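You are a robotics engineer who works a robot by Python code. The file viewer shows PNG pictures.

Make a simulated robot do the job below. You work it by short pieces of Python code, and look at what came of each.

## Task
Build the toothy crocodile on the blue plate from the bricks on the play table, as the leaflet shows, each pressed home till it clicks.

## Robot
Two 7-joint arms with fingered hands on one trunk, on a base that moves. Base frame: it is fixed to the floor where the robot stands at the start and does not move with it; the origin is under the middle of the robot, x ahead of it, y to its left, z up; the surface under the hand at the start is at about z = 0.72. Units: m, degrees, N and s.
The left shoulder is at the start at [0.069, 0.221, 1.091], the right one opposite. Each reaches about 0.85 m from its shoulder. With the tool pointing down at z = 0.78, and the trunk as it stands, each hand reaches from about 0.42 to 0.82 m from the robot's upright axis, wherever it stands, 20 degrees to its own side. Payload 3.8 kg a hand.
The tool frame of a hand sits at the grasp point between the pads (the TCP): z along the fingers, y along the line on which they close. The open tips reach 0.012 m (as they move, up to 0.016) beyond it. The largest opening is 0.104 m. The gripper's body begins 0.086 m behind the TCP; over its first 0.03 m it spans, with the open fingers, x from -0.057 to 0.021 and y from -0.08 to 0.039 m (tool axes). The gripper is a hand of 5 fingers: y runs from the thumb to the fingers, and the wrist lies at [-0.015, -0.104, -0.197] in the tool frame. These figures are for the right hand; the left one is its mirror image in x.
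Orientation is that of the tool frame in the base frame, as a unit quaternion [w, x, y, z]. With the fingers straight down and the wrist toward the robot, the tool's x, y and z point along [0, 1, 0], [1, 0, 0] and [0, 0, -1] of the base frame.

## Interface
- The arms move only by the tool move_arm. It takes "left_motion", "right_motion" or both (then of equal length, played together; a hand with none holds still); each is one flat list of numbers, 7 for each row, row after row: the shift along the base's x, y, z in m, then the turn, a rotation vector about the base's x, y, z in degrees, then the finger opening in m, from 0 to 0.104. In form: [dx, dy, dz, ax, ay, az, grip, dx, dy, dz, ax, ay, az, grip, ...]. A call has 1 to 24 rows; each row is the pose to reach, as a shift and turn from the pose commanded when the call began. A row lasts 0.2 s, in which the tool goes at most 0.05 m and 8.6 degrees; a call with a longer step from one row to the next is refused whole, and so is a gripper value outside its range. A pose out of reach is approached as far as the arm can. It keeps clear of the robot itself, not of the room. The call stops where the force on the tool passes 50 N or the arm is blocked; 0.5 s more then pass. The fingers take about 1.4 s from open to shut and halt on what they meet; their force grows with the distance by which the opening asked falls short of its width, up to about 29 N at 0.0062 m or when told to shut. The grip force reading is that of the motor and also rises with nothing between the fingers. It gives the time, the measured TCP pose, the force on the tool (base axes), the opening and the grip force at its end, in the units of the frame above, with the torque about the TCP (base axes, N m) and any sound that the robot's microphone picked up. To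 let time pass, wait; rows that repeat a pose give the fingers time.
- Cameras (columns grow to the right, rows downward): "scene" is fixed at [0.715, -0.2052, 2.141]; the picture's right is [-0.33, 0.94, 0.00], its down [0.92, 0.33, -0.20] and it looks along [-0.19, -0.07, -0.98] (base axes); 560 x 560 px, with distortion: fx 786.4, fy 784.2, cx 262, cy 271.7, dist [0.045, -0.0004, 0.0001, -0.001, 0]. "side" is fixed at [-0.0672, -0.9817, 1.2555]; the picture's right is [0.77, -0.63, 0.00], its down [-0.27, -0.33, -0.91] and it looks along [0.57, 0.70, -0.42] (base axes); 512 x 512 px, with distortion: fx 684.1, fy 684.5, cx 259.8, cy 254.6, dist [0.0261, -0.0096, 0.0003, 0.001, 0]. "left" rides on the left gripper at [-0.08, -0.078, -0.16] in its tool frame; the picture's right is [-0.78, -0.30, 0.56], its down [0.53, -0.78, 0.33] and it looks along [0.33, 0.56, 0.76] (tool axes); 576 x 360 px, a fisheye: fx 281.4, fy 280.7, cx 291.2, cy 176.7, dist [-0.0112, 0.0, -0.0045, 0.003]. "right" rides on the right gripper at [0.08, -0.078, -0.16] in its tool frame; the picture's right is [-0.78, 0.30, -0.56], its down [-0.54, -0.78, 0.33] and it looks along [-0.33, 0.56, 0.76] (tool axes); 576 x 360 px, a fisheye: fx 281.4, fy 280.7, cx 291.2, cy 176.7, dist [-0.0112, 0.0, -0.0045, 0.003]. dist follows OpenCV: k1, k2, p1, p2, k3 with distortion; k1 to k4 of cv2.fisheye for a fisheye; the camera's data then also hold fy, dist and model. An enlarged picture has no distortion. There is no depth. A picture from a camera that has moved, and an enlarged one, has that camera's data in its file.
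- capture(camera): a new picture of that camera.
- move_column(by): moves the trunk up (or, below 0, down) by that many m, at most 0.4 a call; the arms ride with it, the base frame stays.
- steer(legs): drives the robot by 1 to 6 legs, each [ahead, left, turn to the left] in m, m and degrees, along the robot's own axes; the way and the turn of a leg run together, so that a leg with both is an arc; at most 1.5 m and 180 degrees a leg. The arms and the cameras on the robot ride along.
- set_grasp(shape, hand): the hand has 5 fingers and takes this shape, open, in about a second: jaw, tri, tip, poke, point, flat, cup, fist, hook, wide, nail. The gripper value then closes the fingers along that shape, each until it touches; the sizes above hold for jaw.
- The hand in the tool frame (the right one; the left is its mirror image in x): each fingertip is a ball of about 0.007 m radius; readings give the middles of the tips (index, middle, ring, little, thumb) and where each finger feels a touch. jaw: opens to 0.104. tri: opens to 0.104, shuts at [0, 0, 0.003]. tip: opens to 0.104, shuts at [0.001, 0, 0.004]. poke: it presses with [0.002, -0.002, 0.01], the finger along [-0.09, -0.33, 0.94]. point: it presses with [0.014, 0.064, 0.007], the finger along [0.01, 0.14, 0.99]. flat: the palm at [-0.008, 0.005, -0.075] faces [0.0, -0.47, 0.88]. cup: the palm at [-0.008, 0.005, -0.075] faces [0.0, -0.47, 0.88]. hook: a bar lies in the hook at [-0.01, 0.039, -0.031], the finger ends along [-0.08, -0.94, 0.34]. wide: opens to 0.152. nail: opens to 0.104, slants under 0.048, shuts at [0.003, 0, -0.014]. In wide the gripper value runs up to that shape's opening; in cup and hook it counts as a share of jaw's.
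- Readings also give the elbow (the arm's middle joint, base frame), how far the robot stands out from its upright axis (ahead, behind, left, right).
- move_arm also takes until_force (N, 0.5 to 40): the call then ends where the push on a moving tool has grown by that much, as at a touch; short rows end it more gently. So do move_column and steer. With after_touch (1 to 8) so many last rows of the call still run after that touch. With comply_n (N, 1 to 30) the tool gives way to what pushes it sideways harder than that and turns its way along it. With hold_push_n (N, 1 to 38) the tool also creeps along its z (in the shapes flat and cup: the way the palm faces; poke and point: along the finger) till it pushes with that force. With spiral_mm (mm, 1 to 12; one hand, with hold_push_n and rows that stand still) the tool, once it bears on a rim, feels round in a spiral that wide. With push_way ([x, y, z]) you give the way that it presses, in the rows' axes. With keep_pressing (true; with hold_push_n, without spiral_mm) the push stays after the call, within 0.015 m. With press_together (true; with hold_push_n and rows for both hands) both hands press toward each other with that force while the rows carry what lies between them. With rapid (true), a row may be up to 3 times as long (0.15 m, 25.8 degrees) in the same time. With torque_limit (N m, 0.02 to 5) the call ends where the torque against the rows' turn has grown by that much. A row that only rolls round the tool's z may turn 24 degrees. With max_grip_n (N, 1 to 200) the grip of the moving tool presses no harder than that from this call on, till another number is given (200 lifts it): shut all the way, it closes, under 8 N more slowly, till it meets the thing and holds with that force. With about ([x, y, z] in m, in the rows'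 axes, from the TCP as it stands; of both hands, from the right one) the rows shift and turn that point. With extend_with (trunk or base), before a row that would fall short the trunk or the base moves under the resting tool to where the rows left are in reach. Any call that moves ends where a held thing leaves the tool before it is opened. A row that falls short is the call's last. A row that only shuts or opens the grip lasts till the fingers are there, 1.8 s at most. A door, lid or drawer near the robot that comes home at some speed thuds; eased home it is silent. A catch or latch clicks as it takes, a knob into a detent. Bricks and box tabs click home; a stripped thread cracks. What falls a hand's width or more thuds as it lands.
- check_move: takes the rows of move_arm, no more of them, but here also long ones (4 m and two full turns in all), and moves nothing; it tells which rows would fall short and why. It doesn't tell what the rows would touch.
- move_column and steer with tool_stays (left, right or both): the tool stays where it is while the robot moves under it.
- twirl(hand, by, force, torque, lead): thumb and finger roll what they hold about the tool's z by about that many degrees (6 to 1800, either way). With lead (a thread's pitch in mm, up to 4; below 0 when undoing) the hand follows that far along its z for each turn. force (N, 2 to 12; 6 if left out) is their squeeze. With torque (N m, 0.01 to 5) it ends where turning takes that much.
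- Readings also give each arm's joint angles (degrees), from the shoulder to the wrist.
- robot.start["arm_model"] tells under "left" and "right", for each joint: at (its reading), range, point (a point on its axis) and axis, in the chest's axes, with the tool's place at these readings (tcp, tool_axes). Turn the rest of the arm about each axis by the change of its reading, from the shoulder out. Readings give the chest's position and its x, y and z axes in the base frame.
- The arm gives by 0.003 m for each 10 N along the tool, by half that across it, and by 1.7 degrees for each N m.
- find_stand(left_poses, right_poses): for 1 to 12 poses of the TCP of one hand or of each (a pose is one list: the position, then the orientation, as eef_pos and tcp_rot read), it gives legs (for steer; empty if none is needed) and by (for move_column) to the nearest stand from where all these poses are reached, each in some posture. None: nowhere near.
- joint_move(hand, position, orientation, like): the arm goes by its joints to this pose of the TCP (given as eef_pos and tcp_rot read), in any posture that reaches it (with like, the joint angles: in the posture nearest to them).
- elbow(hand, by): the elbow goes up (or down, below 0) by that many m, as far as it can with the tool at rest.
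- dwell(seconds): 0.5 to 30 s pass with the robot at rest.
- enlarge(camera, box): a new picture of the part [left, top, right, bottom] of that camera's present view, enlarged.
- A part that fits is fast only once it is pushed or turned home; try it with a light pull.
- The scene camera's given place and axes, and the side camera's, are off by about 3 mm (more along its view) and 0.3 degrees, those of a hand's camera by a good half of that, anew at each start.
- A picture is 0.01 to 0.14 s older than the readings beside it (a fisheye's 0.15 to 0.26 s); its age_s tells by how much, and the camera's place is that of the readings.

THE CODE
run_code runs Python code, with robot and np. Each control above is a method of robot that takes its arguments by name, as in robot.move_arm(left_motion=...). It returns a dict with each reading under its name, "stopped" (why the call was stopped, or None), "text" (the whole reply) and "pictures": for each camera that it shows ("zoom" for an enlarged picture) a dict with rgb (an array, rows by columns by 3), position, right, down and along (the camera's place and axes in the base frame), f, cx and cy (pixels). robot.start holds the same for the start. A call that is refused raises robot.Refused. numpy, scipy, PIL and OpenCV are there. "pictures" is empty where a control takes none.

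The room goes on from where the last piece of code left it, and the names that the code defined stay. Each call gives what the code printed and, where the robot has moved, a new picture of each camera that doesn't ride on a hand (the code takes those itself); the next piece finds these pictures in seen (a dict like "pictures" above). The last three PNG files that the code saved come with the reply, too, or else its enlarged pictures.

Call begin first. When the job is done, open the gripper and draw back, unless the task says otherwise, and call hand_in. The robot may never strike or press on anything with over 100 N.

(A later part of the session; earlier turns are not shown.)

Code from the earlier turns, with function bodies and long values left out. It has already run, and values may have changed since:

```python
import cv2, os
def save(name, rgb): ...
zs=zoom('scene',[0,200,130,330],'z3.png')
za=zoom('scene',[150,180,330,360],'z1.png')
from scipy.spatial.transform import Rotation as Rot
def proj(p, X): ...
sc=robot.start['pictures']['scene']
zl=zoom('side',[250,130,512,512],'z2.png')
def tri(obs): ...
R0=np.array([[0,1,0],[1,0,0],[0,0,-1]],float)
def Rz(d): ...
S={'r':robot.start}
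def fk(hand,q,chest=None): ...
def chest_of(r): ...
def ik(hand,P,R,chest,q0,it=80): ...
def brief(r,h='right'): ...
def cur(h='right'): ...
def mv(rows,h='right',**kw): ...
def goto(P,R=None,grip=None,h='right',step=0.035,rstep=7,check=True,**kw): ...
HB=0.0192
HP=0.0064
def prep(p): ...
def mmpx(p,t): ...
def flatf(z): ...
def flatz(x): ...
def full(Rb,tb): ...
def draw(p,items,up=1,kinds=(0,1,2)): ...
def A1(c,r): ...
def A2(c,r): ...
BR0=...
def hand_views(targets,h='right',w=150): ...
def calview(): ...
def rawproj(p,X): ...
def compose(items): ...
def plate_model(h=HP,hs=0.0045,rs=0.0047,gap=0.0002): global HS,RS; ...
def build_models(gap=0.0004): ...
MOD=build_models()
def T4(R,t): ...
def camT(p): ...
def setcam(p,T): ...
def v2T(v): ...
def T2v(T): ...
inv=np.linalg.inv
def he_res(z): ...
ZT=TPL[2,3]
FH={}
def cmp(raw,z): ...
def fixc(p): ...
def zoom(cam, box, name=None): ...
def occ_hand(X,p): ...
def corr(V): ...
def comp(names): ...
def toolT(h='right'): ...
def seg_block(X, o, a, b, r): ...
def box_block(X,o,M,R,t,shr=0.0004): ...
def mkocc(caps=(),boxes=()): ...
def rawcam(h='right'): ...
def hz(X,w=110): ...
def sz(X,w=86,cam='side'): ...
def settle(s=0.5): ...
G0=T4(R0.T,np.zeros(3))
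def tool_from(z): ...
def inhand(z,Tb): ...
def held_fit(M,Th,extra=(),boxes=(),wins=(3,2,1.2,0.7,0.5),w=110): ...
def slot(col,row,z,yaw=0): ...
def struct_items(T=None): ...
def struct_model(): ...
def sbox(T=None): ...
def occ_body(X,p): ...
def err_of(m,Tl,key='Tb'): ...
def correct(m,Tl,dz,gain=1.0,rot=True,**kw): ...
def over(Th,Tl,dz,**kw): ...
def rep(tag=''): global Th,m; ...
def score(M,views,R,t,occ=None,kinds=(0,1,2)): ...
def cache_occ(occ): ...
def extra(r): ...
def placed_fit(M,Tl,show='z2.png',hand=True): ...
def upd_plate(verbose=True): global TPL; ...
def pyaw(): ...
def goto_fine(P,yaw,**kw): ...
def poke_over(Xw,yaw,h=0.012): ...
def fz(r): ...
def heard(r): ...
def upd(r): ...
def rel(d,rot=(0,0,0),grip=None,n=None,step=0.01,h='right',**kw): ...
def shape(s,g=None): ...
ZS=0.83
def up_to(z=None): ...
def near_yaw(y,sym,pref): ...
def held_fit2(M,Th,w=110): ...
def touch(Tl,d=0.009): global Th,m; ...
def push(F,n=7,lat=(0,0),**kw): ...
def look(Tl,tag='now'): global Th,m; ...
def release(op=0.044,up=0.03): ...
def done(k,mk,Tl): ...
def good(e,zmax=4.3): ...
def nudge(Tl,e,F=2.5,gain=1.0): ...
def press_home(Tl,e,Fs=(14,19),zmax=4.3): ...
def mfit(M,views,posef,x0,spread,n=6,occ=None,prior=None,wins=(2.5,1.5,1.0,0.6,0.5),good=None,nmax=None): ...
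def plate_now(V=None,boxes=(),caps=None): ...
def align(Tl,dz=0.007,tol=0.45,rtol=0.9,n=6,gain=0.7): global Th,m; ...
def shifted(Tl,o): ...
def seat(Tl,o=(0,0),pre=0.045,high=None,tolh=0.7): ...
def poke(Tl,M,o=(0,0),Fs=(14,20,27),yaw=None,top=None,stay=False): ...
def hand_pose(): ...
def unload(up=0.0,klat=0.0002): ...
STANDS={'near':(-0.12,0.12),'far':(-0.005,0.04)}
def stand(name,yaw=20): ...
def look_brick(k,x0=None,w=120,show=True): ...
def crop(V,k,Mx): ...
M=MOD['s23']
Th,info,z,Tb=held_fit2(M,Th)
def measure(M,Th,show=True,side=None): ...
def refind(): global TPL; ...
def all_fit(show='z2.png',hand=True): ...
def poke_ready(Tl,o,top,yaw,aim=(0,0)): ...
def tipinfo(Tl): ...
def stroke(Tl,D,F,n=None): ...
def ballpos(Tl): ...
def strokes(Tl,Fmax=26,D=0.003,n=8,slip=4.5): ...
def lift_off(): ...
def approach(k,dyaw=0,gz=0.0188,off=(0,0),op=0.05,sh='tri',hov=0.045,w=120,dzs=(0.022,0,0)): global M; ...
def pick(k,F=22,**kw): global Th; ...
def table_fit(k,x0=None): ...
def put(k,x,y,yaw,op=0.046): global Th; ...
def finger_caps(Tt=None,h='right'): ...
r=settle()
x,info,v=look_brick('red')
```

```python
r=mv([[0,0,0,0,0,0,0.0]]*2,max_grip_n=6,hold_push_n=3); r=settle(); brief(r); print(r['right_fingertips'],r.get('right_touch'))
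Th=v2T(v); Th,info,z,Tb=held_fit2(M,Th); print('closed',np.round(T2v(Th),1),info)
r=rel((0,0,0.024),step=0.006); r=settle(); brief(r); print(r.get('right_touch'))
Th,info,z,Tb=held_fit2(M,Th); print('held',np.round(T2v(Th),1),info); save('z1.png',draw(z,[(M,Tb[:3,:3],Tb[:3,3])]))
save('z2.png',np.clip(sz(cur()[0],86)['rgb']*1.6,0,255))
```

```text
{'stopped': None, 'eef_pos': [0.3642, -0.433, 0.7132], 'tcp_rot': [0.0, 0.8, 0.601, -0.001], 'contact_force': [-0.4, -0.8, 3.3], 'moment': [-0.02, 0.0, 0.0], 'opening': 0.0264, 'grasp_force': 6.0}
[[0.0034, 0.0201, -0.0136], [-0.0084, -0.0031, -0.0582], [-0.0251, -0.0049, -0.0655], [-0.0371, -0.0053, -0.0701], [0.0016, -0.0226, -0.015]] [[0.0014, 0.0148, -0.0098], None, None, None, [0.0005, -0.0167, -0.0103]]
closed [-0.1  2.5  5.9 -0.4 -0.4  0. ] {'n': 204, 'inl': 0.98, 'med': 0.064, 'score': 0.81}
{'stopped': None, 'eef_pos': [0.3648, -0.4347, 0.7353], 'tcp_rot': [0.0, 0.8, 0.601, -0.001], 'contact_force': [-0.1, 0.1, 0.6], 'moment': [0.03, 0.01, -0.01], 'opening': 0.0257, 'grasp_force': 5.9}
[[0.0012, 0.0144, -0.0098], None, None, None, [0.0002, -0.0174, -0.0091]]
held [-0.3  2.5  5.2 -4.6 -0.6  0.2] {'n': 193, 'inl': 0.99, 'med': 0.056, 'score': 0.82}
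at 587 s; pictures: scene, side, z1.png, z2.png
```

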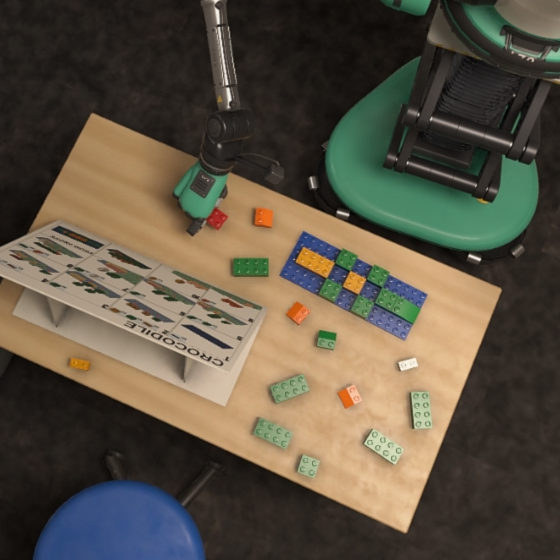

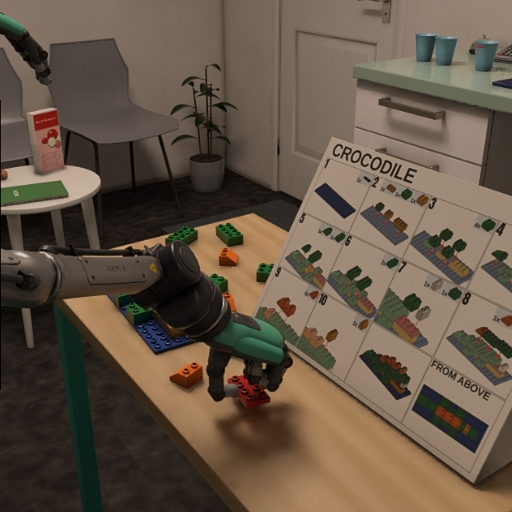

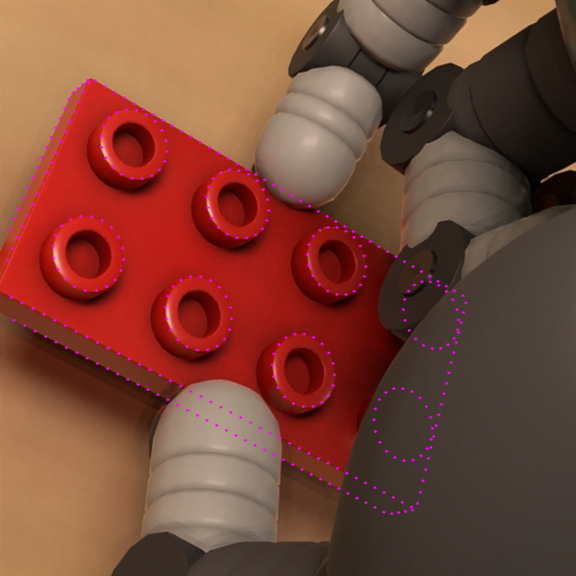

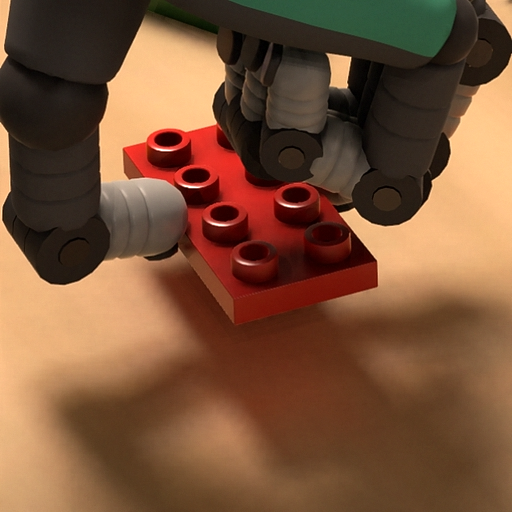

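```python
rel((0,0,-0.012),step=0.004)
for g in (6,6,9,9):
    mv([[0,0,0,0,0,0,0]]*2,max_grip_n=g); r=settle(1.5); Th,info,z,Tb=held_fit2(M,Th); print(g,r['right_opening'],r['right_grasp_force'],np.round(T2v(Th),1),info['score'],r.get('right_touch'))
save('z2.png',np.clip(sz(cur()[0],86)['rgb']*1.6,0,255))
```

```text
6 0.0257 6.4 [-0.3  2.4  5.2 -4.9 -0.4  0.1] 0.81 [[0.0009, 0.0149, -0.0096], None, None, None, [0.0003, -0.0176, -0.0093]]
6 0.0262 6.7 [-0.4  3.2  5.4 -4.4 -1.6 -2.3] 0.83 [[0.0004, 0.0151, -0.0101], None, None, None, [0.0005, -0.0171, -0.009]]
9 0.0256 8.5 [-0.6  2.7  5.2 -5.5 -2.2 -1.6] 0.82 [[-0.0005, 0.0157, -0.0087], None, None, None, [-0.0004, -0.0172, -0.0075]]
9 0.0256 9.1 [-0.6  2.7  5.2 -5.4 -2.2 -1.6] 0.82 [[-0.0008, 0.0145, -0.0097], None, None, None, [-0.0005, -0.0166, -0.0082]]
at 596 s; pictures: scene, side, z2.png
```

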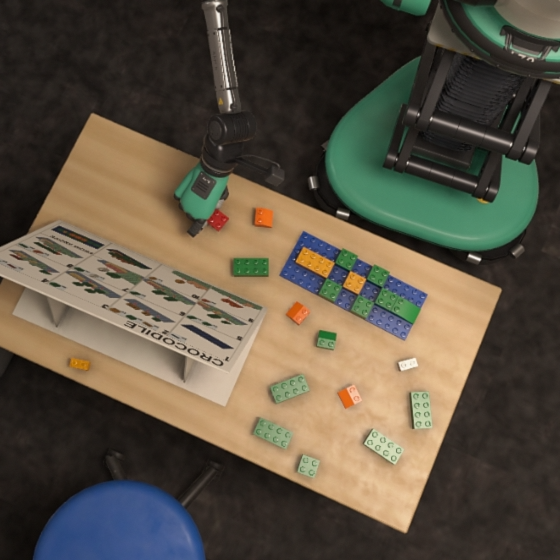

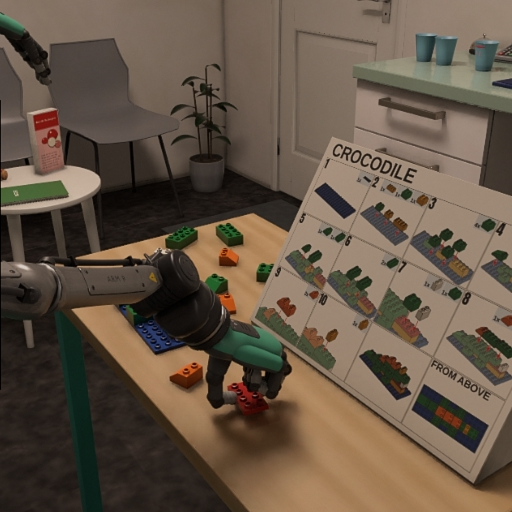

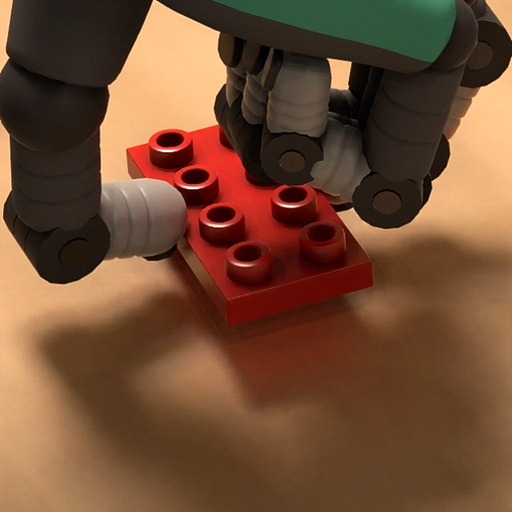

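```python
Tl=slot(12.5,2.5,HB)
if seat(Tl):
    e=touch(Tl)
print(S['r']['right_joint angles'],S['r']['right_elbow'])
```

```text
al [-0.49 -0.82  9.65 -7.16  1.24  1.83] [-0.6 -0.7  9.7] (0.59, 0.7, 0.85, 0.6) [ -0.3   1.8   4.7 -12.8  -0.7  -0. ]
al [ 0.32  1.4   7.56 -0.81 -0.01 -0.31] [0.2 1.4 7.8] (0.59, 0.7, 0.8, 0.58) [ -0.2   1.7   4.3 -13.   -0.9  -0.1]
al [-0.64 -0.43  5.9  -0.12 -0.2   0.15] [-0.5 -0.4  5.7] (0.58, 0.7, 0.86, 0.57) [ -0.3   1.7   4.4 -13.   -0.9  -0.1]
al [ 0.58  0.3   7.31  0.12 -0.12  0.26] [0.3 0.7 7.9] (0.59, 0.69, 0.76, 0.56) [ -0.3   1.8   4.5 -12.8  -0.9  -0. ]
al [-0.1  -0.17  6.9   0.06 -0.23 -0.25] [-0.4  0.2  7.6] (0.58, 0.68, 0.75, 0.56) [ -0.3   1.7   4.5 -12.8  -1.   -0. ]
touch [-0.82  0.47  4.21 -0.15 -0.65 -0.9 ] (0.59, 0.69, 0.82, 0.57) [0.4, -0.4, 2.0]
[25.1, 55.0, -31.9, 121.4, 30.0, -64.7, 60.7] [0.0251, -0.4722, 0.9219]
at 610 s; pictures: scene, side, z1.png
```

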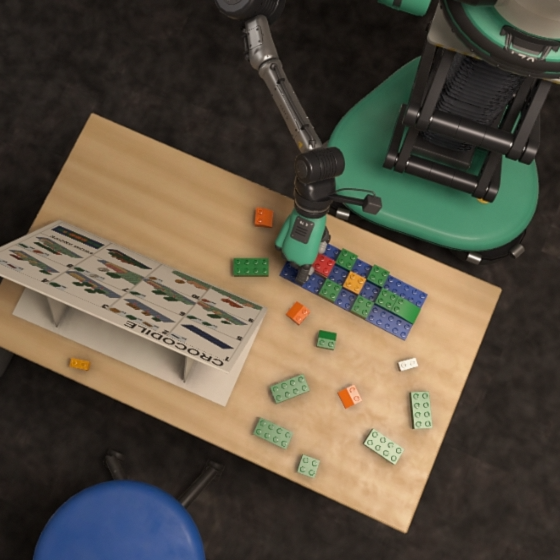

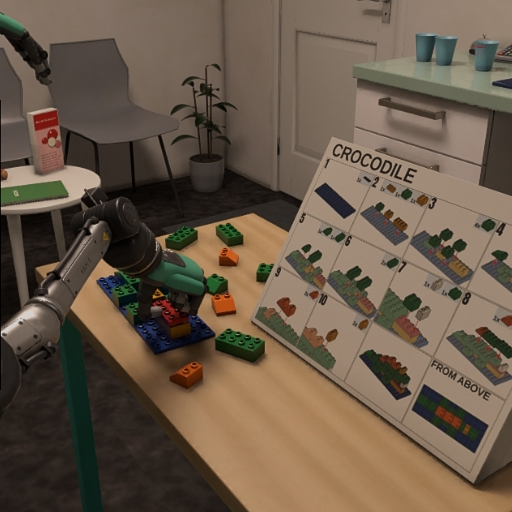

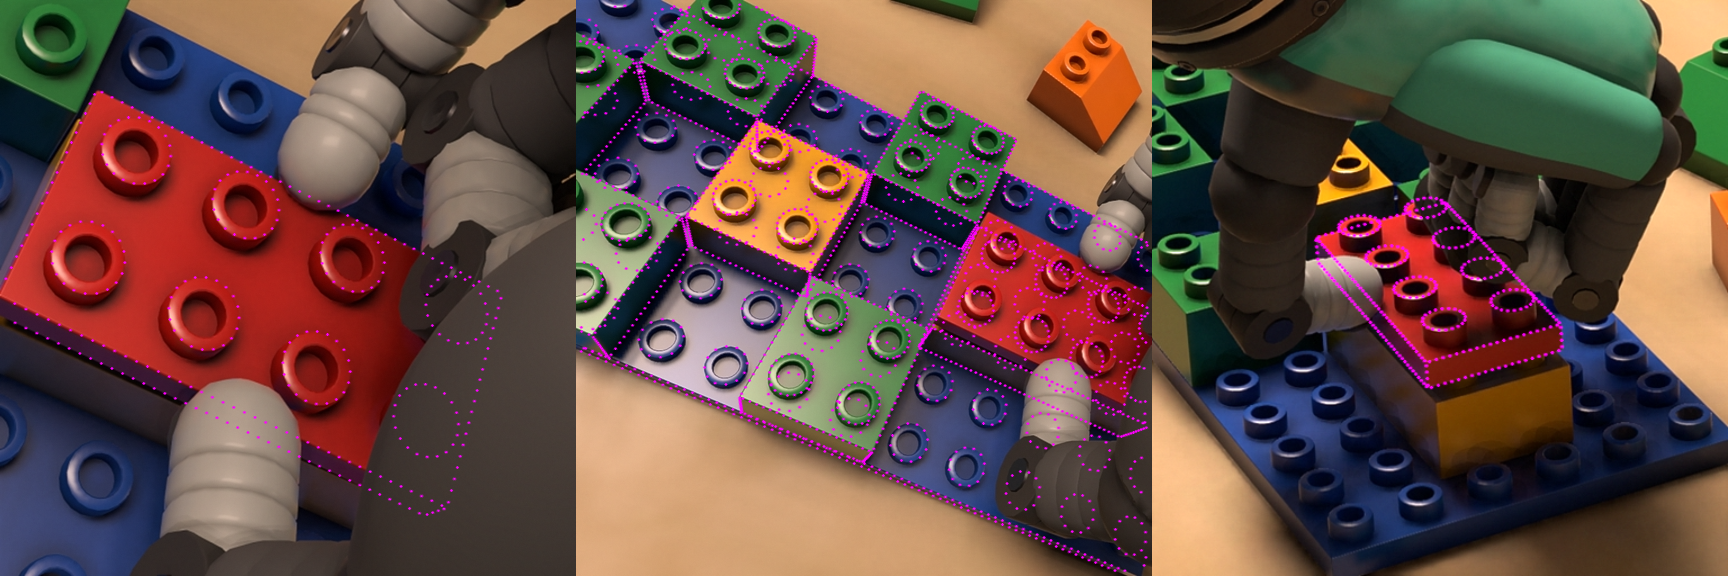

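```python
for i in range(4):
    if good(e,4.0): break
    e=nudge(Tl,e)
if good(e,4.0):
    push(7); e=look(Tl)
```

```text
nudged [ 0.13  0.18  3.66 -0.18 -0.45  0.13] (0.58, 0.69, 0.79, 0.58) [ -0.4   1.9   4.8 -13.1  -1.2  -0.7]
push 7 None [-2.1, 1.5, 6.5] [-0.05, 0.02, 0.02] [0.3877, -0.221, 0.7446]
now [ 0.14  0.23  3.49 -0.08 -0.48  0.07] (0.58, 0.69, 0.85, 0.57) [ -0.4   2.    4.9 -13.   -1.1  -0.8]
at 614 s; pictures: scene, side, z1.png
```

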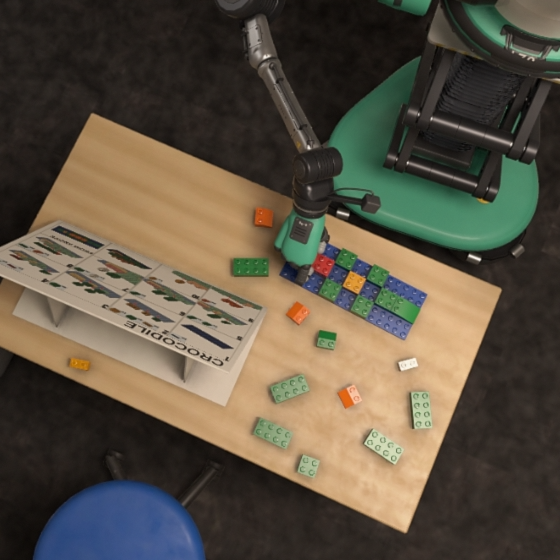

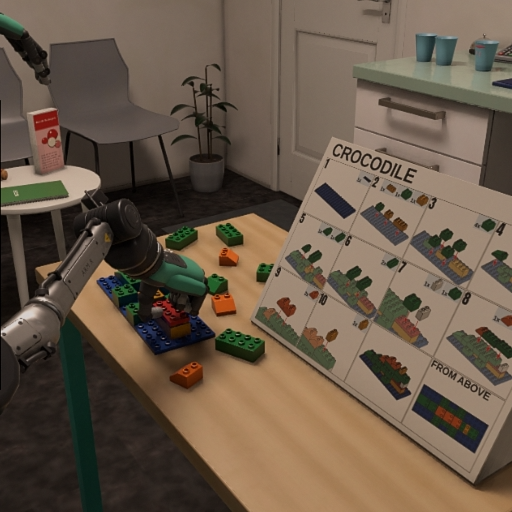

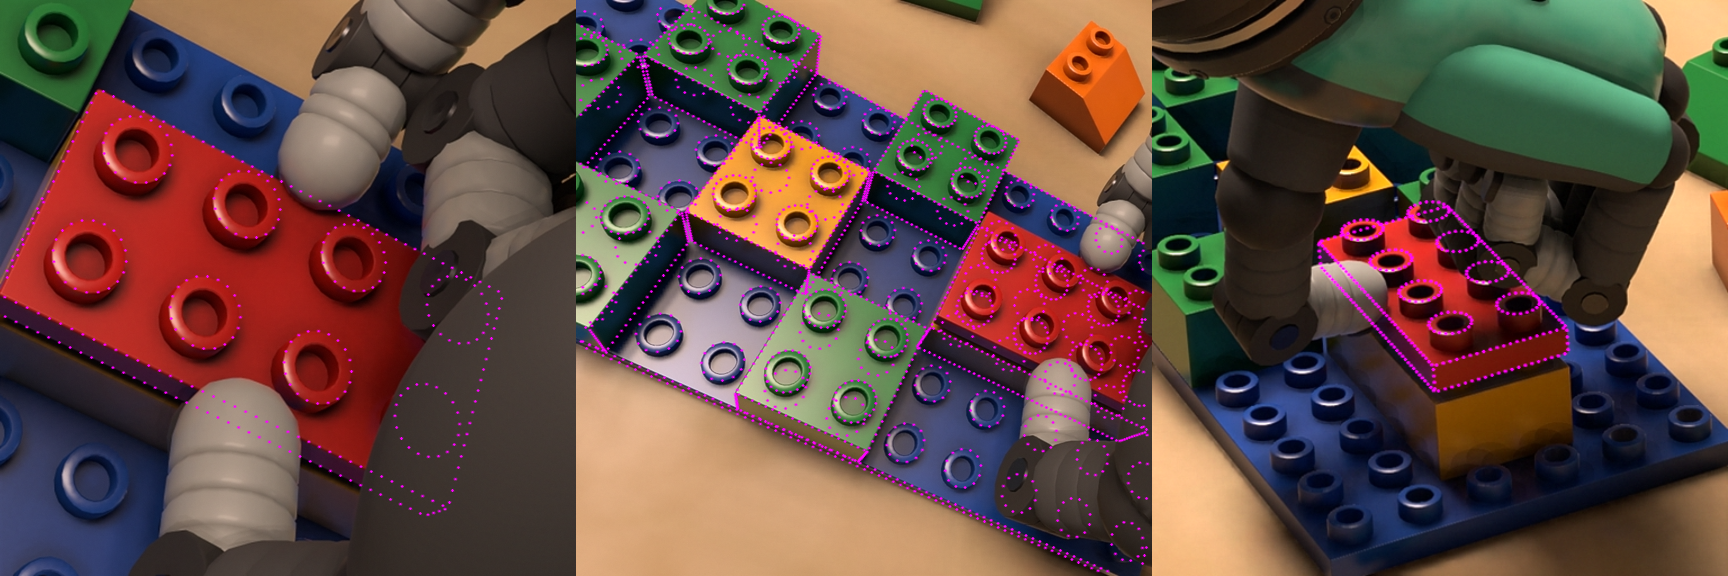

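```python
release(op=0.042); goto(cur()[0],pyaw())
poke_ready(Tl,(0,0),HP+0.005,pyaw(),aim=(-0.001,-0.0005))
c=strokes(Tl,Fmax=30,D=0.004,n=10); print(c)
save('z1.png',np.clip(sz(cur()[0])['rgb']*1.6,0,255))
lift_off(); v=done('red','p24',Tl)
```

```text
unload [-3.   1.   6.6] -0.01 [0.3877, -0.221, 0.7446]
   unload [0.9 0.9 3.4] 0.0 [0.3874, -0.2211, 0.7447]
   unload [-0.4  1.   0.8] 0.03 [0.3874, -0.2212, 0.7448]
hand_pose [ 0.4 -1.6  0.2 -0.1  0.2  0.1] 0.63
  ball in brick frame [-4.9 -1.9 18.1] F [1.1, -0.1, 1.8] tip [0.0015, 0.0005, 0.0032]
stroke 0.004 12 False
  ball in brick frame [-6.1 -2.6 17.9] F [2.7, 0.4, 8.6] tip [0.0015, -0.0012, 0.0023]
stroke 0.004 12 False
  ball in brick frame [-5.9 -2.2 16.9] F [0.0, -2.5, 11.8] tip [0.0019, -0.0009, 0.003]
stroke 0.004 12 False
  ball in brick frame [-5.  -0.8 18. ] F [1.3, -4.7, 18.0] tip [0.0028, -0.0015, 0.0024]
stroke 0.004 12 False
  ball in brick frame [-6.3 -2.  16.3] F [-2.2, -4.2, 23.7] tip [0.0024, -0.0017, 0.0023]
HEARD click
stroke 0.004 12 False
  ball in brick frame [-4.5 -2.  13.4] F [-2.5, -5.3, 27.3] tip [0.0018, 0.0, 0.0038]
True
plate [ 399.04 -140.27   -8.61] [-0.09  0.16 -0.03] {'n': 7367, 'inl': 0.82, 'med': 0.113, 'score': 0.65}
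placed red [ 0.12  0.02  0.06  0.22 -0.52  0.17] {'n': 608, 'inl': 0.78, 'med': 0.15, 'score': 0.63}
at 642 s; pictures: scene, side, z1.png, z2.png
```

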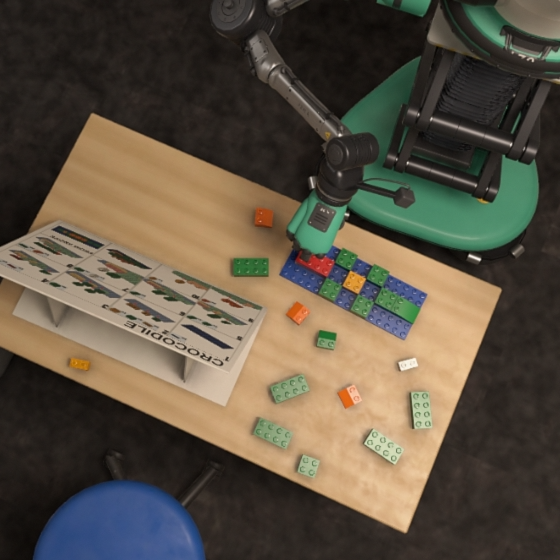

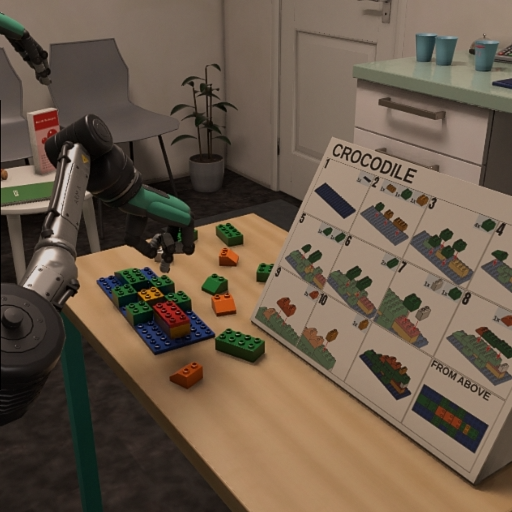

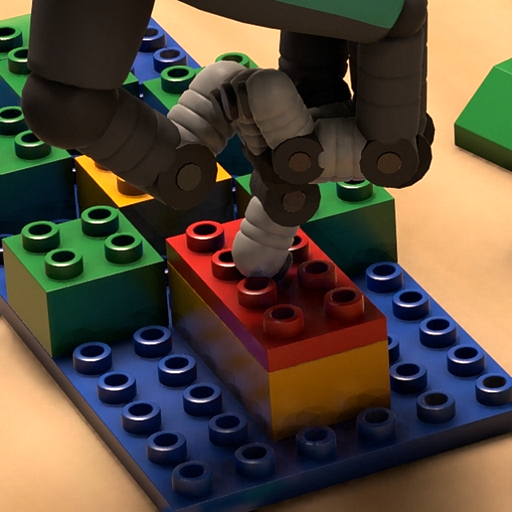

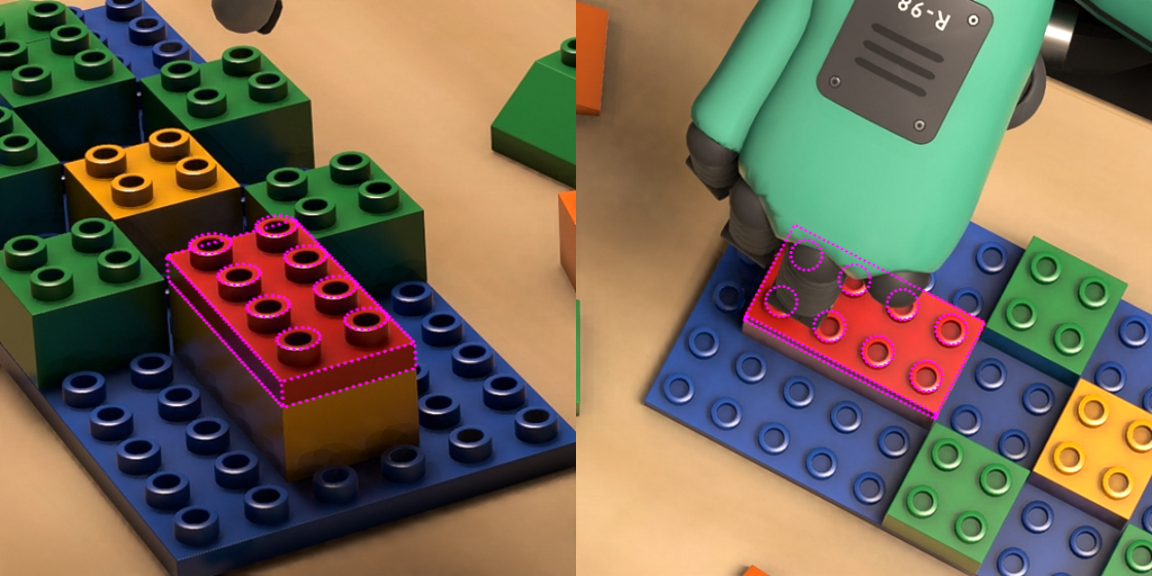

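```python
def C(p,cam):
    q=dict(p); q['cam']=cam; return corr([q])[0]
goto((0.38,-0.10,0.85),0)
zt=zoom('scene',[180,270,290,380]); zs_=zoom('side',[290,120,376,206]); zb_=zoom('side',[230,280,316,366])
save('z1.png',np.hstack([cv2.resize(np.clip(z['rgb']*1.3,0,255).astype(np.uint8),(560,560)) if False else np.pad(np.clip(z['rgb']*1.3,0,255).astype(np.uint8),((0,560-z['rgb'].shape[0]),(0,560-z['rgb'].shape[1]),(0,0))) for z in (zt,zs_,zb_)]))
z2_=zoom('scene',[0,200,180,380],'z2.png'); z3_=zoom('scene',[60,300,260,500],'z3.png')
TLc,e=tri([(C(zl,'side'),(262,9)),(C(sc,'scene'),(225,373))]); print(TLc,e)
BLc,e=tri([(C(zl,'side'),(153,258)),(C(za,'scene'),(364,397))]); print(BLc,e)
BRc,e=tri([(C(zl,'side'),(451,474)),(C(zs,'scene'),(252,86))]); print(BRc,e)
```

```text
[ 0.64447477 -0.28441948  0.9864767 ] [array([1.1, 0. ]), array([ 0.8, -0.4])]
[ 0.4930684  -0.27517885  0.72160635] [array([-1.4, -0.1]), array([-2.3,  1.2])]
[ 0.46628753 -0.69440034  0.72517401] [array([0.3, 0. ]), array([ 0.6, -0.2])]
at 643 s; pictures: scene, side, z1.png, z2.png, z3.png
```

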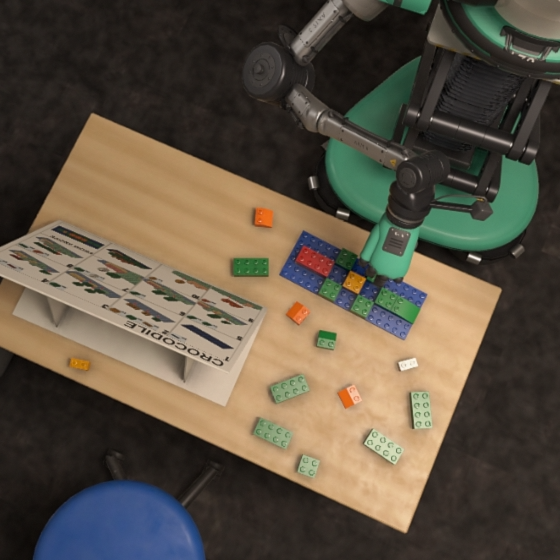

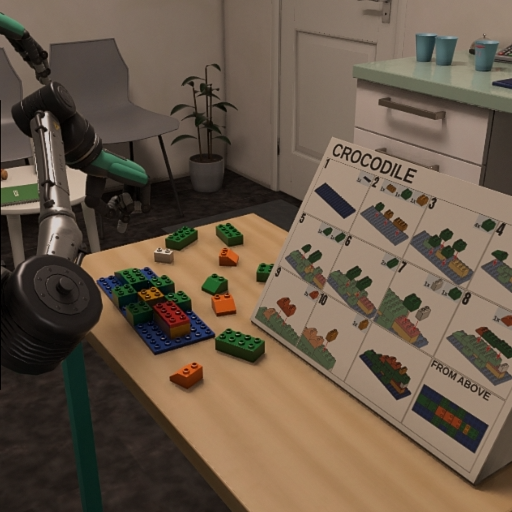

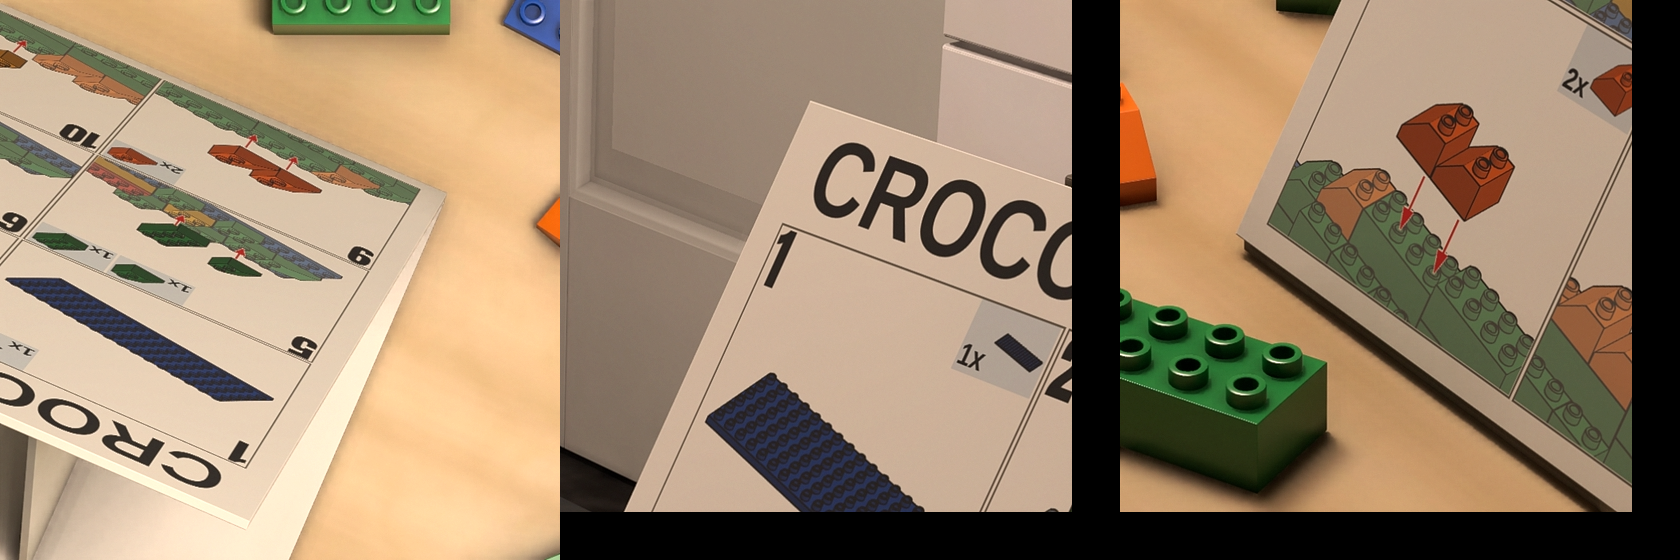

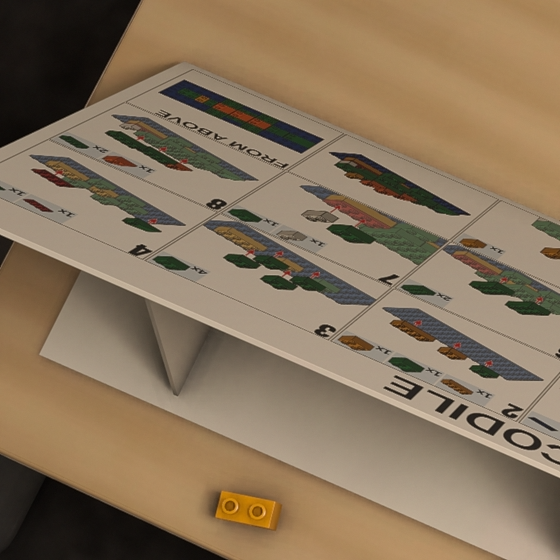

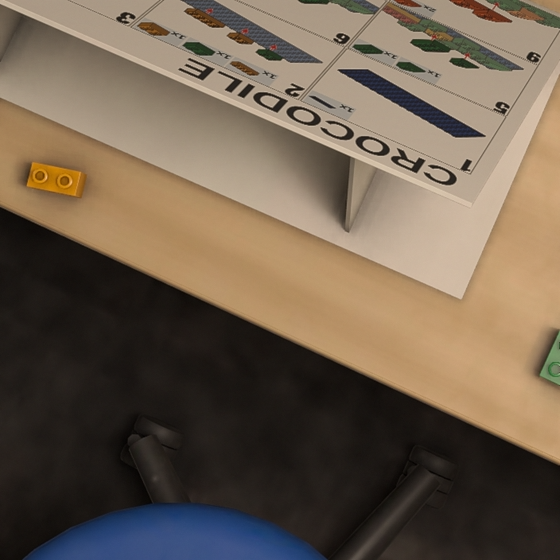

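```python
def arm_spheres(q,ch,hand='right',op=0.048):
    P,R,pts,axs=fk(hand,q,ch); Sp=[]; sx=1 if hand=='right' else -1
    def line(a,b,r0,r1,n):
        for f in np.linspace(0,1,n): Sp.append((*(a+(b-a)*f),r0+(r1-r0)*f))
    line(pts[1],pts[3],0.06,0.05,6); line(pts[3]-axs[3]*0.035,pts[3]+axs[3]*0.035,0.062,0.062,3)
    line(pts[4],pts[5],0.042,0.032,9); line(pts[5]-axs[5]*0.03,pts[5]+axs[5]*0.03,0.042,0.042,3)
    w=lambda v:P+R@(np.array(v,float)*[sx,1,1])
    line(pts[5],w((-0.015,-0.05,-0.125)),0.045,0.042,5)
    for x in (-0.033,0.0): line(w((x,-0.035,-0.11)),w((x,0.02,-0.085)),0.028,0.024,3)
    for x in (-0.045,-0.028,-0.01): line(w((x,0.03,-0.07)),w((x,0.025,-0.035)),0.012,0.012,3); line(w((x,0.025,-0.035)),w((x,-0.005,-0.04)),0.011,0.011,3)
    for x in (-0.009,0.009): line(w((x,op/2+0.008,0.003)),w((x,op/2+0.022,-0.012)),0.009,0.01,2); line(w((x,op/2+0.022,-0.012)),w((x,0.035,-0.07)),0.01,0.012,4)
    line(w((0,-op/2-0.008,0.003)),w((0,-op/2-0.018,-0.02)),0.009,0.011,2); line(w((0,-op/2-0.018,-0.02)),w((0,-0.04,-0.09)),0.012,0.022,4)
    Sp.append((*w((0.088,-0.088,-0.175)),0.028))
    return np.array(Sp)
lx=(BRc-BLc); LW=np.linalg.norm(lx); lx/=LW; ly=TLc-BLc; ly-=lx*(ly@lx); LH=np.linalg.norm(ly); ly/=LH
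def leaf_clear(Sp):
    d=Sp[:,:3]-BLc; u=np.clip(d@lx,0,LW); v=np.clip(d@ly,0,LH)
    c=np.linalg.norm(d-u[:,None]*lx-v[:,None]*ly,axis=1)-Sp[:,3]-0.004; return float(c.min()),int(c.argmin())
def draw_sph(p,Sp):
    im=p['rgb'].copy()
    for s in Sp:
        u,v=proj(p,s[:3]); cv2.circle(im,(int(u),int(v)),int(p['f']*s[3]/((s[:3]-p['position'])@p['along'])),(255,0,255),1)
    return im
Sp=arm_spheres(S['r']['right_joint angles'],chest_of(S['r']))
save('z1.png',np.hstack([draw_sph(corr([zoom('scene',[220,20,520,320])])[0],Sp)[:512],draw_sph(corr([zoom('side',[0,60,340,400])])[0],Sp)]))
chr0=(chest_of(S['r'])[0]-[*S['r']['robot x, y, heading'][:2],0],chest_of(S['r'])[1])
def chest_at(x,y,hd=0): return (np.array([x,y,0])+Rz(hd)@chr0[0],Rz(hd)@chr0[1])
def try_pose(st,P,yaw,seed=[40,45,-30,100,30,-70,30],hand='right'):
    c=chest_at(*st); q,err,mg,pts=ik(hand,np.array(P,float),Rz(yaw)@R0,c,seed,100); Sp=arm_spheres(q,c,hand)
    cl,i=leaf_clear(Sp); print(st,P,yaw,'err %.4f margin %d leaf %.3f (%d)'%(err,mg,cl,i),np.round(q),'elbow',np.round(pts[3],2)); return q
for st in [(-0.12,0.12),(-0.11,-0.02),(-0.005,0.04)]:
    try_pose(st,(0.512,-0.1535,0.735),98); try_pose(st,(0.484,-0.218,0.735),-20); try_pose(st,(0.595,-0.083,0.735),46)
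    try_pose(st,(0.433,-0.326,0.738),20); try_pose(st,(0.618,-0.1875,0.738),41); try_pose(st,(0.70,-0.189,0.738),-5);try_pose(st,(0.657,-0.001,0.738),76)
```

```text
(-0.12, 0.12) (0.512, -0.1535, 0.735) 98 err 0.0122 margin 18 leaf 0.023 (20) [  79.   22.  -43.   20.   83.  -92. -107.] elbow [ 0.22 -0.19  1.  ]
(-0.12, 0.12) (0.484, -0.218, 0.735) -20 err 0.0000 margin 46 leaf 0.010 (34) [ 41.  49. -33.  93.  28. -69.  48.] elbow [ 0.07 -0.31  0.92]
(-0.12, 0.12) (0.595, -0.083, 0.735) 46 err 0.0000 margin 34 leaf 0.059 (20) [ 72.  19. -41.  36.  71. -60. -49.] elbow [ 0.21 -0.18  0.97]
(-0.12, 0.12) (0.433, -0.326, 0.738) 20 err 0.0000 margin 60 leaf 0.009 (51) [ 27.  64. -17.  84.  79. -52. -24.] elbow [ 0.01 -0.36  0.97]
(-0.12, 0.12) (0.618, -0.1875, 0.738) 41 err 0.0228 margin 5 leaf 0.006 (24) [ 84.  17. -36.   8.  74. -59. -67.] elbow [ 0.23 -0.17  1.02]
(-0.12, 0.12) (0.7, -0.189, 0.738) -5 err 0.0538 margin 8 leaf 0.045 (20) [ 84.  12. -57.  10.  56. -39.   2.] elbow [ 0.23 -0.14  1.02]
(-0.12, 0.12) (0.657, -0.001, 0.738) 76 err 0.1125 margin 0 leaf 0.128 (20) [ 87.   0. -42.   3.  76. -69. -86.] elbow [ 0.24 -0.08  1.04]
(-0.11, -0.02) (0.512, -0.1535, 0.735) 98 err 0.0000 margin 32 leaf 0.004 (20) [ 75.  19. -55.  40.  92. -83. -88.] elbow [ 0.22 -0.31  0.97]
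(-0.11, -0.02) (0.484, -0.218, 0.735) -20 err 0.0000 margin 33 leaf 0.010 (34) [ 46.  36. -44.  98.  16. -81.  60.] elbow [ 0.12 -0.39  0.9 ]
(-0.11, -0.02) (0.595, -0.083, 0.735) 46 err 0.0000 margin 34 leaf 0.056 (20) [ 72.  11. -51.  43.  65. -55. -29.] elbow [ 0.22 -0.27  0.96]
(-0.11, -0.02) (0.433, -0.326, 0.738) 20 err 0.0000 margin 40 leaf 0.009 (51) [ 30.  61. -28. 103.  58. -52.   6.] elbow [ 0.03 -0.49  0.95]
(-0.11, -0.02) (0.618, -0.1875, 0.738) 41 err 0.0000 margin 32 leaf -0.010 (23) [ 74.  16. -43.  35.  67. -56. -39.] elbow [ 0.22 -0.3   0.97]
(-0.11, -0.02) (0.7, -0.189, 0.738) -5 err 0.0366 margin 8 leaf 0.027 (20) [ 85.   0. -58.  10.  42. -41.  20.] elbow [ 0.24 -0.22  1.02]
(-0.11, -0.02) (0.657, -0.001, 0.738) 76 err 0.1082 margin 21 leaf 0.106 (20) [ 79.  -2. -50.  25.  76. -60. -65.] elbow [ 0.24 -0.21  0.99]
(-0.005, 0.04) (0.512, -0.1535, 0.735) 98 err 0.0000 margin 36 leaf -0.001 (20) [ 59.  47. -53.  82.  98. -78. -76.] elbow [ 0.24 -0.38  0.95]
(-0.005, 0.04) (0.484, -0.218, 0.735) -20 err 0.0000 margin 21 leaf 0.010 (34) [ 26.  56. -35. 122.  20. -79.  68.] elbow [ 0.13 -0.41  0.93]
(-0.005, 0.04) (0.595, -0.083, 0.735) 46 err 0.0000 margin 55 leaf 0.056 (20) [ 54.  36. -48.  86.  61. -59. -14.] elbow [ 0.25 -0.33  0.92]
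(-0.005, 0.04) (0.433, -0.326, 0.738) 20 err 0.0000 margin 26 leaf 0.009 (51) [  5. 103. -29. 118.  69. -16.  21.] elbow [ 0.1  -0.47  1.14]
(-0.005, 0.04) (0.618, -0.1875, 0.738) 41 err 0.0000 margin 55 leaf -0.010 (23) [ 53.  42. -41.  79.  68. -59. -24.] elbow [ 0.23 -0.36  0.93]
(-0.005, 0.04) (0.7, -0.189, 0.738) -5 err 0.0000 margin 50 leaf 0.015 (20) [ 60.  27. -42.  66.  29. -62.  30.] elbow [ 0.28 -0.29  0.93]
(-0.005, 0.04) (0.657, -0.001, 0.738) 76 err 0.0000 margin 31 leaf 0.109 (13) [ 75.   9. -52.  38.  81. -67. -63.] elbow [ 0.33 -0.2   0.97]
at 643 s; pictures: z1.png
```

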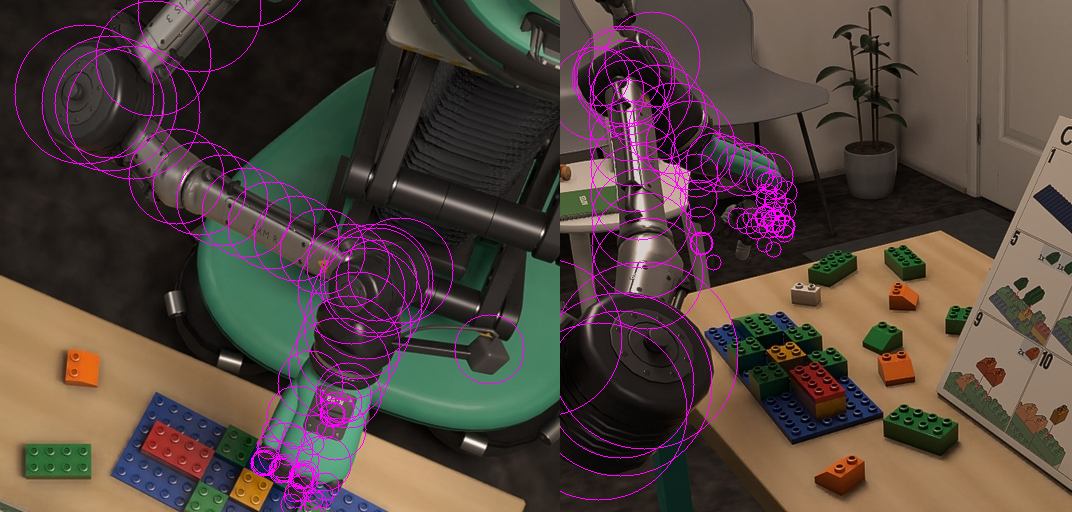

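```python
for st in [(-0.09,0.12),(-0.07,0.16),(-0.05,0.2),(-0.09,0.08)]:
    try_pose(st,(0.512,-0.1535,0.735),98); try_pose(st,(0.512,-0.1535,0.83),98)
print('staging')
for st in [(-0.12,0.12),(-0.11,-0.02),(-0.11,0.05)]:
  for P in [(0.37,-0.42,0.735),(0.37,-0.42,0.80),(0.46,0.04,0.735)]:
    try_pose(st,P,120); try_pose(st,P,-60)
```

```text
(-0.09, 0.12) (0.512, -0.1535, 0.735) 98 err 0.0000 margin 25 leaf 0.009 (20) [ 74.  33. -54.  40.  97. -89. -99.] elbow [ 0.22 -0.24  0.98]
(-0.09, 0.12) (0.512, -0.1535, 0.83) 98 err 0.0000 margin 21 leaf 0.052 (20) [ 82.  40. -61.  51. 105. -93. -89.] elbow [ 0.21 -0.27  1.02]
(-0.07, 0.16) (0.512, -0.1535, 0.735) 98 err 0.0000 margin 24 leaf 0.010 (20) [  71.   39.  -54.   44.   99.  -90. -101.] elbow [ 0.22 -0.22  0.98]
(-0.07, 0.16) (0.512, -0.1535, 0.83) 98 err 0.0000 margin 20 leaf 0.053 (20) [ 81.  46. -61.  54. 107. -94. -92.] elbow [ 0.21 -0.25  1.02]
(-0.05, 0.2) (0.512, -0.1535, 0.735) 98 err 0.0000 margin 23 leaf 0.011 (20) [  70.   44.  -54.   46.  102.  -91. -104.] elbow [ 0.22 -0.21  0.98]
(-0.05, 0.2) (0.512, -0.1535, 0.83) 98 err 0.0000 margin 19 leaf 0.054 (20) [ 80.  51. -61.  56. 109. -96. -95.] elbow [ 0.21 -0.23  1.03]
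(-0.09, 0.08) (0.512, -0.1535, 0.735) 98 err 0.0000 margin 28 leaf 0.006 (20) [ 72.  32. -54.  46.  96. -86. -93.] elbow [ 0.22 -0.27  0.98]
(-0.09, 0.08) (0.512, -0.1535, 0.83) 98 err 0.0000 margin 24 leaf 0.050 (20) [ 81.  38. -60.  56. 104. -90. -84.] elbow [ 0.22 -0.3   1.02]
staging
(-0.12, 0.12) (0.37, -0.42, 0.735) 120 err 0.0385 margin 3 leaf 0.101 (37) [  83.   40.  -42.    5.   66. -112. -157.] elbow [ 0.18 -0.27  1.03]
(-0.12, 0.12) (0.37, -0.42, 0.735) -60 err 0.0000 margin 42 leaf 0.070 (57) [ 13.  70. -12.  97.  32. -73.  79.] elbow [-0.02 -0.37  0.99]
(-0.12, 0.12) (0.37, -0.42, 0.8) 120 err 0.0211 margin 0 leaf 0.113 (62) [  89.   43.  -54.    8.   78. -115. -154.] elbow [ 0.18 -0.28  1.05]
(-0.12, 0.12) (0.37, -0.42, 0.8) -60 err 0.0000 margin 39 leaf 0.100 (57) [ 15.  81. -12. 102.  43. -75.  81.] elbow [-0.02 -0.39  1.04]
(-0.12, 0.12) (0.46, 0.04, 0.735) 120 err 0.0000 margin 26 leaf 0.176 (20) [ 77.  15. -65.  43.  98. -89. -99.] elbow [ 0.22 -0.15  0.98]
(-0.12, 0.12) (0.46, 0.04, 0.735) -60 err 0.0000 margin 7 leaf 0.259 (51) [  46.   -4.  -34.   77.  -23. -108.   84.] elbow [ 0.13 -0.06  0.86]
(-0.11, -0.02) (0.37, -0.42, 0.735) 120 err 0.0000 margin 17 leaf 0.075 (37) [  69.   58.  -66.   60.  109.  -98. -121.] elbow [ 0.12 -0.47  1.01]
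(-0.11, -0.02) (0.37, -0.42, 0.735) -60 err 0.0000 margin 24 leaf 0.070 (57) [ 24.  63. -27. 113.  23. -91.  93.] elbow [ 0.02 -0.49  0.95]
(-0.11, -0.02) (0.37, -0.42, 0.8) 120 err 0.0000 margin 13 leaf 0.107 (62) [  78.   63.  -71.   66.  114. -101. -116.] elbow [ 0.11 -0.49  1.04]
(-0.11, -0.02) (0.37, -0.42, 0.8) -60 err 0.0000 margin 21 leaf 0.100 (57) [ 40.  74. -38. 118.  36. -94.  97.] elbow [ 0.03 -0.51  1.01]
(-0.11, -0.02) (0.46, 0.04, 0.735) 120 err 0.0000 margin 16 leaf 0.177 (20) [ 80.  -7. -63.  24.  92. -84. -96.] elbow [ 0.23 -0.18  1.  ]
(-0.11, -0.02) (0.46, 0.04, 0.735) -60 err 0.0000 margin 9 leaf 0.259 (51) [  73.  -13.  -74.   50.   22. -105.  116.] elbow [ 0.21 -0.15  0.96]
(-0.11, 0.05) (0.37, -0.42, 0.735) 120 err 0.0000 margin 11 leaf 0.075 (37) [  74.   54.  -68.   41.  107. -104. -135.] elbow [ 0.14 -0.39  1.01]
(-0.11, 0.05) (0.37, -0.42, 0.735) -60 err 0.0000 margin 34 leaf 0.070 (57) [ 15.  69. -17. 108.  28. -81.  88.] elbow [-0.01 -0.44  0.98]
(-0.11, 0.05) (0.37, -0.42, 0.8) 120 err 0.0000 margin 7 leaf 0.107 (62) [  83.   60.  -75.   49.  112. -107. -129.] elbow [ 0.12 -0.41  1.04]
(-0.11, 0.05) (0.37, -0.42, 0.8) -60 err 0.0000 margin 31 leaf 0.100 (57) [ 23.  80. -21. 113.  40. -84.  90.] elbow [-0.   -0.45  1.03]
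(-0.11, 0.05) (0.46, 0.04, 0.735) 120 err 0.0000 margin 29 leaf 0.177 (20) [ 77.   8. -66.  42.  96. -86. -93.] elbow [ 0.23 -0.18  0.98]
(-0.11, 0.05) (0.46, 0.04, 0.735) -60 err 0.0000 margin 4 leaf 0.259 (51) [  55.   -6.  -50.   68.   -9. -111.   99.] elbow [ 0.17 -0.12  0.89]
at 643 s; pictures: none, as the robot has not moved
```

```python
def clear_now():
    c,i=leaf_clear(arm_spheres(S['r']['right_joint angles'],chest_of(S['r']),op=max(0.03,S['r']['right_opening']))); return round(c,3),i
def Rx(d): return Rot.from_euler('x',d,degrees=True).as_matrix()
def approach(k,dyaw=0,gz=0.0188,off=(0,0),op=0.05,sh='tri',hov=0.045,w=120,dzs=(0.022,0,0),tilt=0,minclear=0.0):
    global M
    M=MOD[BR0[k][0]]; b=FH[k]; up_to(); shape(sh,op)
    Tg=T4(Rz(dyaw)@Rx(tilt),np.array([off[0],off[1],gz]))
    def hand_at(x,z,dz):
        T=T4(Rz(x[2]),np.array([x[0]*1e-3,x[1]*1e-3,z+dz]))@Tg; return T[:3,3],T[:3,:3]@R0
    P,R=hand_at(b,ZT,0); goto((P[0],P[1],max(cur()[0][2],ZS)),R)
    q,err,mg,_=ik('right',P,R,chest_of(S['r']),S['r']['right_joint angles'],15); cl=leaf_clear(arm_spheres(q,chest_of(S['r']),op=op))
    print('clearance now',clear_now(),'at grip',round(cl[0],3),cl[1],'err',round(err,4),np.round(q))
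    if cl[0]<minclear: raise RuntimeError('too near the leaflet')
    goto(*hand_at(b,ZT,hov),step=0.02); settle()
    for dz in dzs:
        x,info,v=look_brick(k,w=w); Tt=toolT()@G0
        Dl=v2T(v)@T4(np.eye(3),[0,0,dz])@Tg
        e=T2v(Dl); print('pick',np.round(e,1),info['inl'],info['score'])
        if info['inl']<0.6: raise RuntimeError('poor fit')
        if dz==0 and np.linalg.norm(e[:3])<0.7 and abs(e[5])<1: break
        d=Tt[:3,:3]@Dl[:3,3]; rv=Tt[:3,:3]@e[3:]
        r=rel(d,rv,step=0.008,**({'until_force':5} if d[2]<-0.003 else {}))
        if r['stopped']: raise RuntimeError('touched on the way down '+str(r['right_contact_force']))
        settle()
    x,info,v=look_brick(k,w=w); print('at',np.round(v,1),clear_now()); return v
STANDS['mid']=(-0.075,0.13)
stand('mid')
pick('gs22',gz=0.0158,off=(0,-0.0005),op=0.046,F=20,tilt=-8)
```

```text
stand None [-0.0758, 0.1344, 0.4] [53.8, 40.9, -40.2, 115.5, 42.9, -82.7, 30.0] [0.1692, -0.2645, 0.9308]
clearance now (0.086, 20) at grip 0.029 20 err 0.0 [ 59.  39. -37.  59.  89. -87. -98.]
pick [ -0.7   6.8 -24.2  -0.2  -0.2  -0.2] 0.95 0.69
pick [ -1.    3.1 -20.3   0.4  -0.1  -0.2] 0.96 0.62
pick [-0.7  1.3  0.5 -0.2  0.3 -0.1] 0.91 0.62
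at [  0.2   1.3 -15.9   7.8  -0.2   0.6] (0.033, 20)
grip 0.0261 19.9 [1.0, 0.5, -0.6] [[0.0088, 0.0152, 0.0044], [-0.0093, 0.0154, 0.0026], None, None, [0.0006, -0.0169, 0.0029]]
held [ -0.4   1.  -16.2   7.1  -0.4   1.3] {'n': 123, 'inl': 0.94, 'med': 0.041, 'score': 0.73}
at 664 s; pictures: scene, side, z1.png
```

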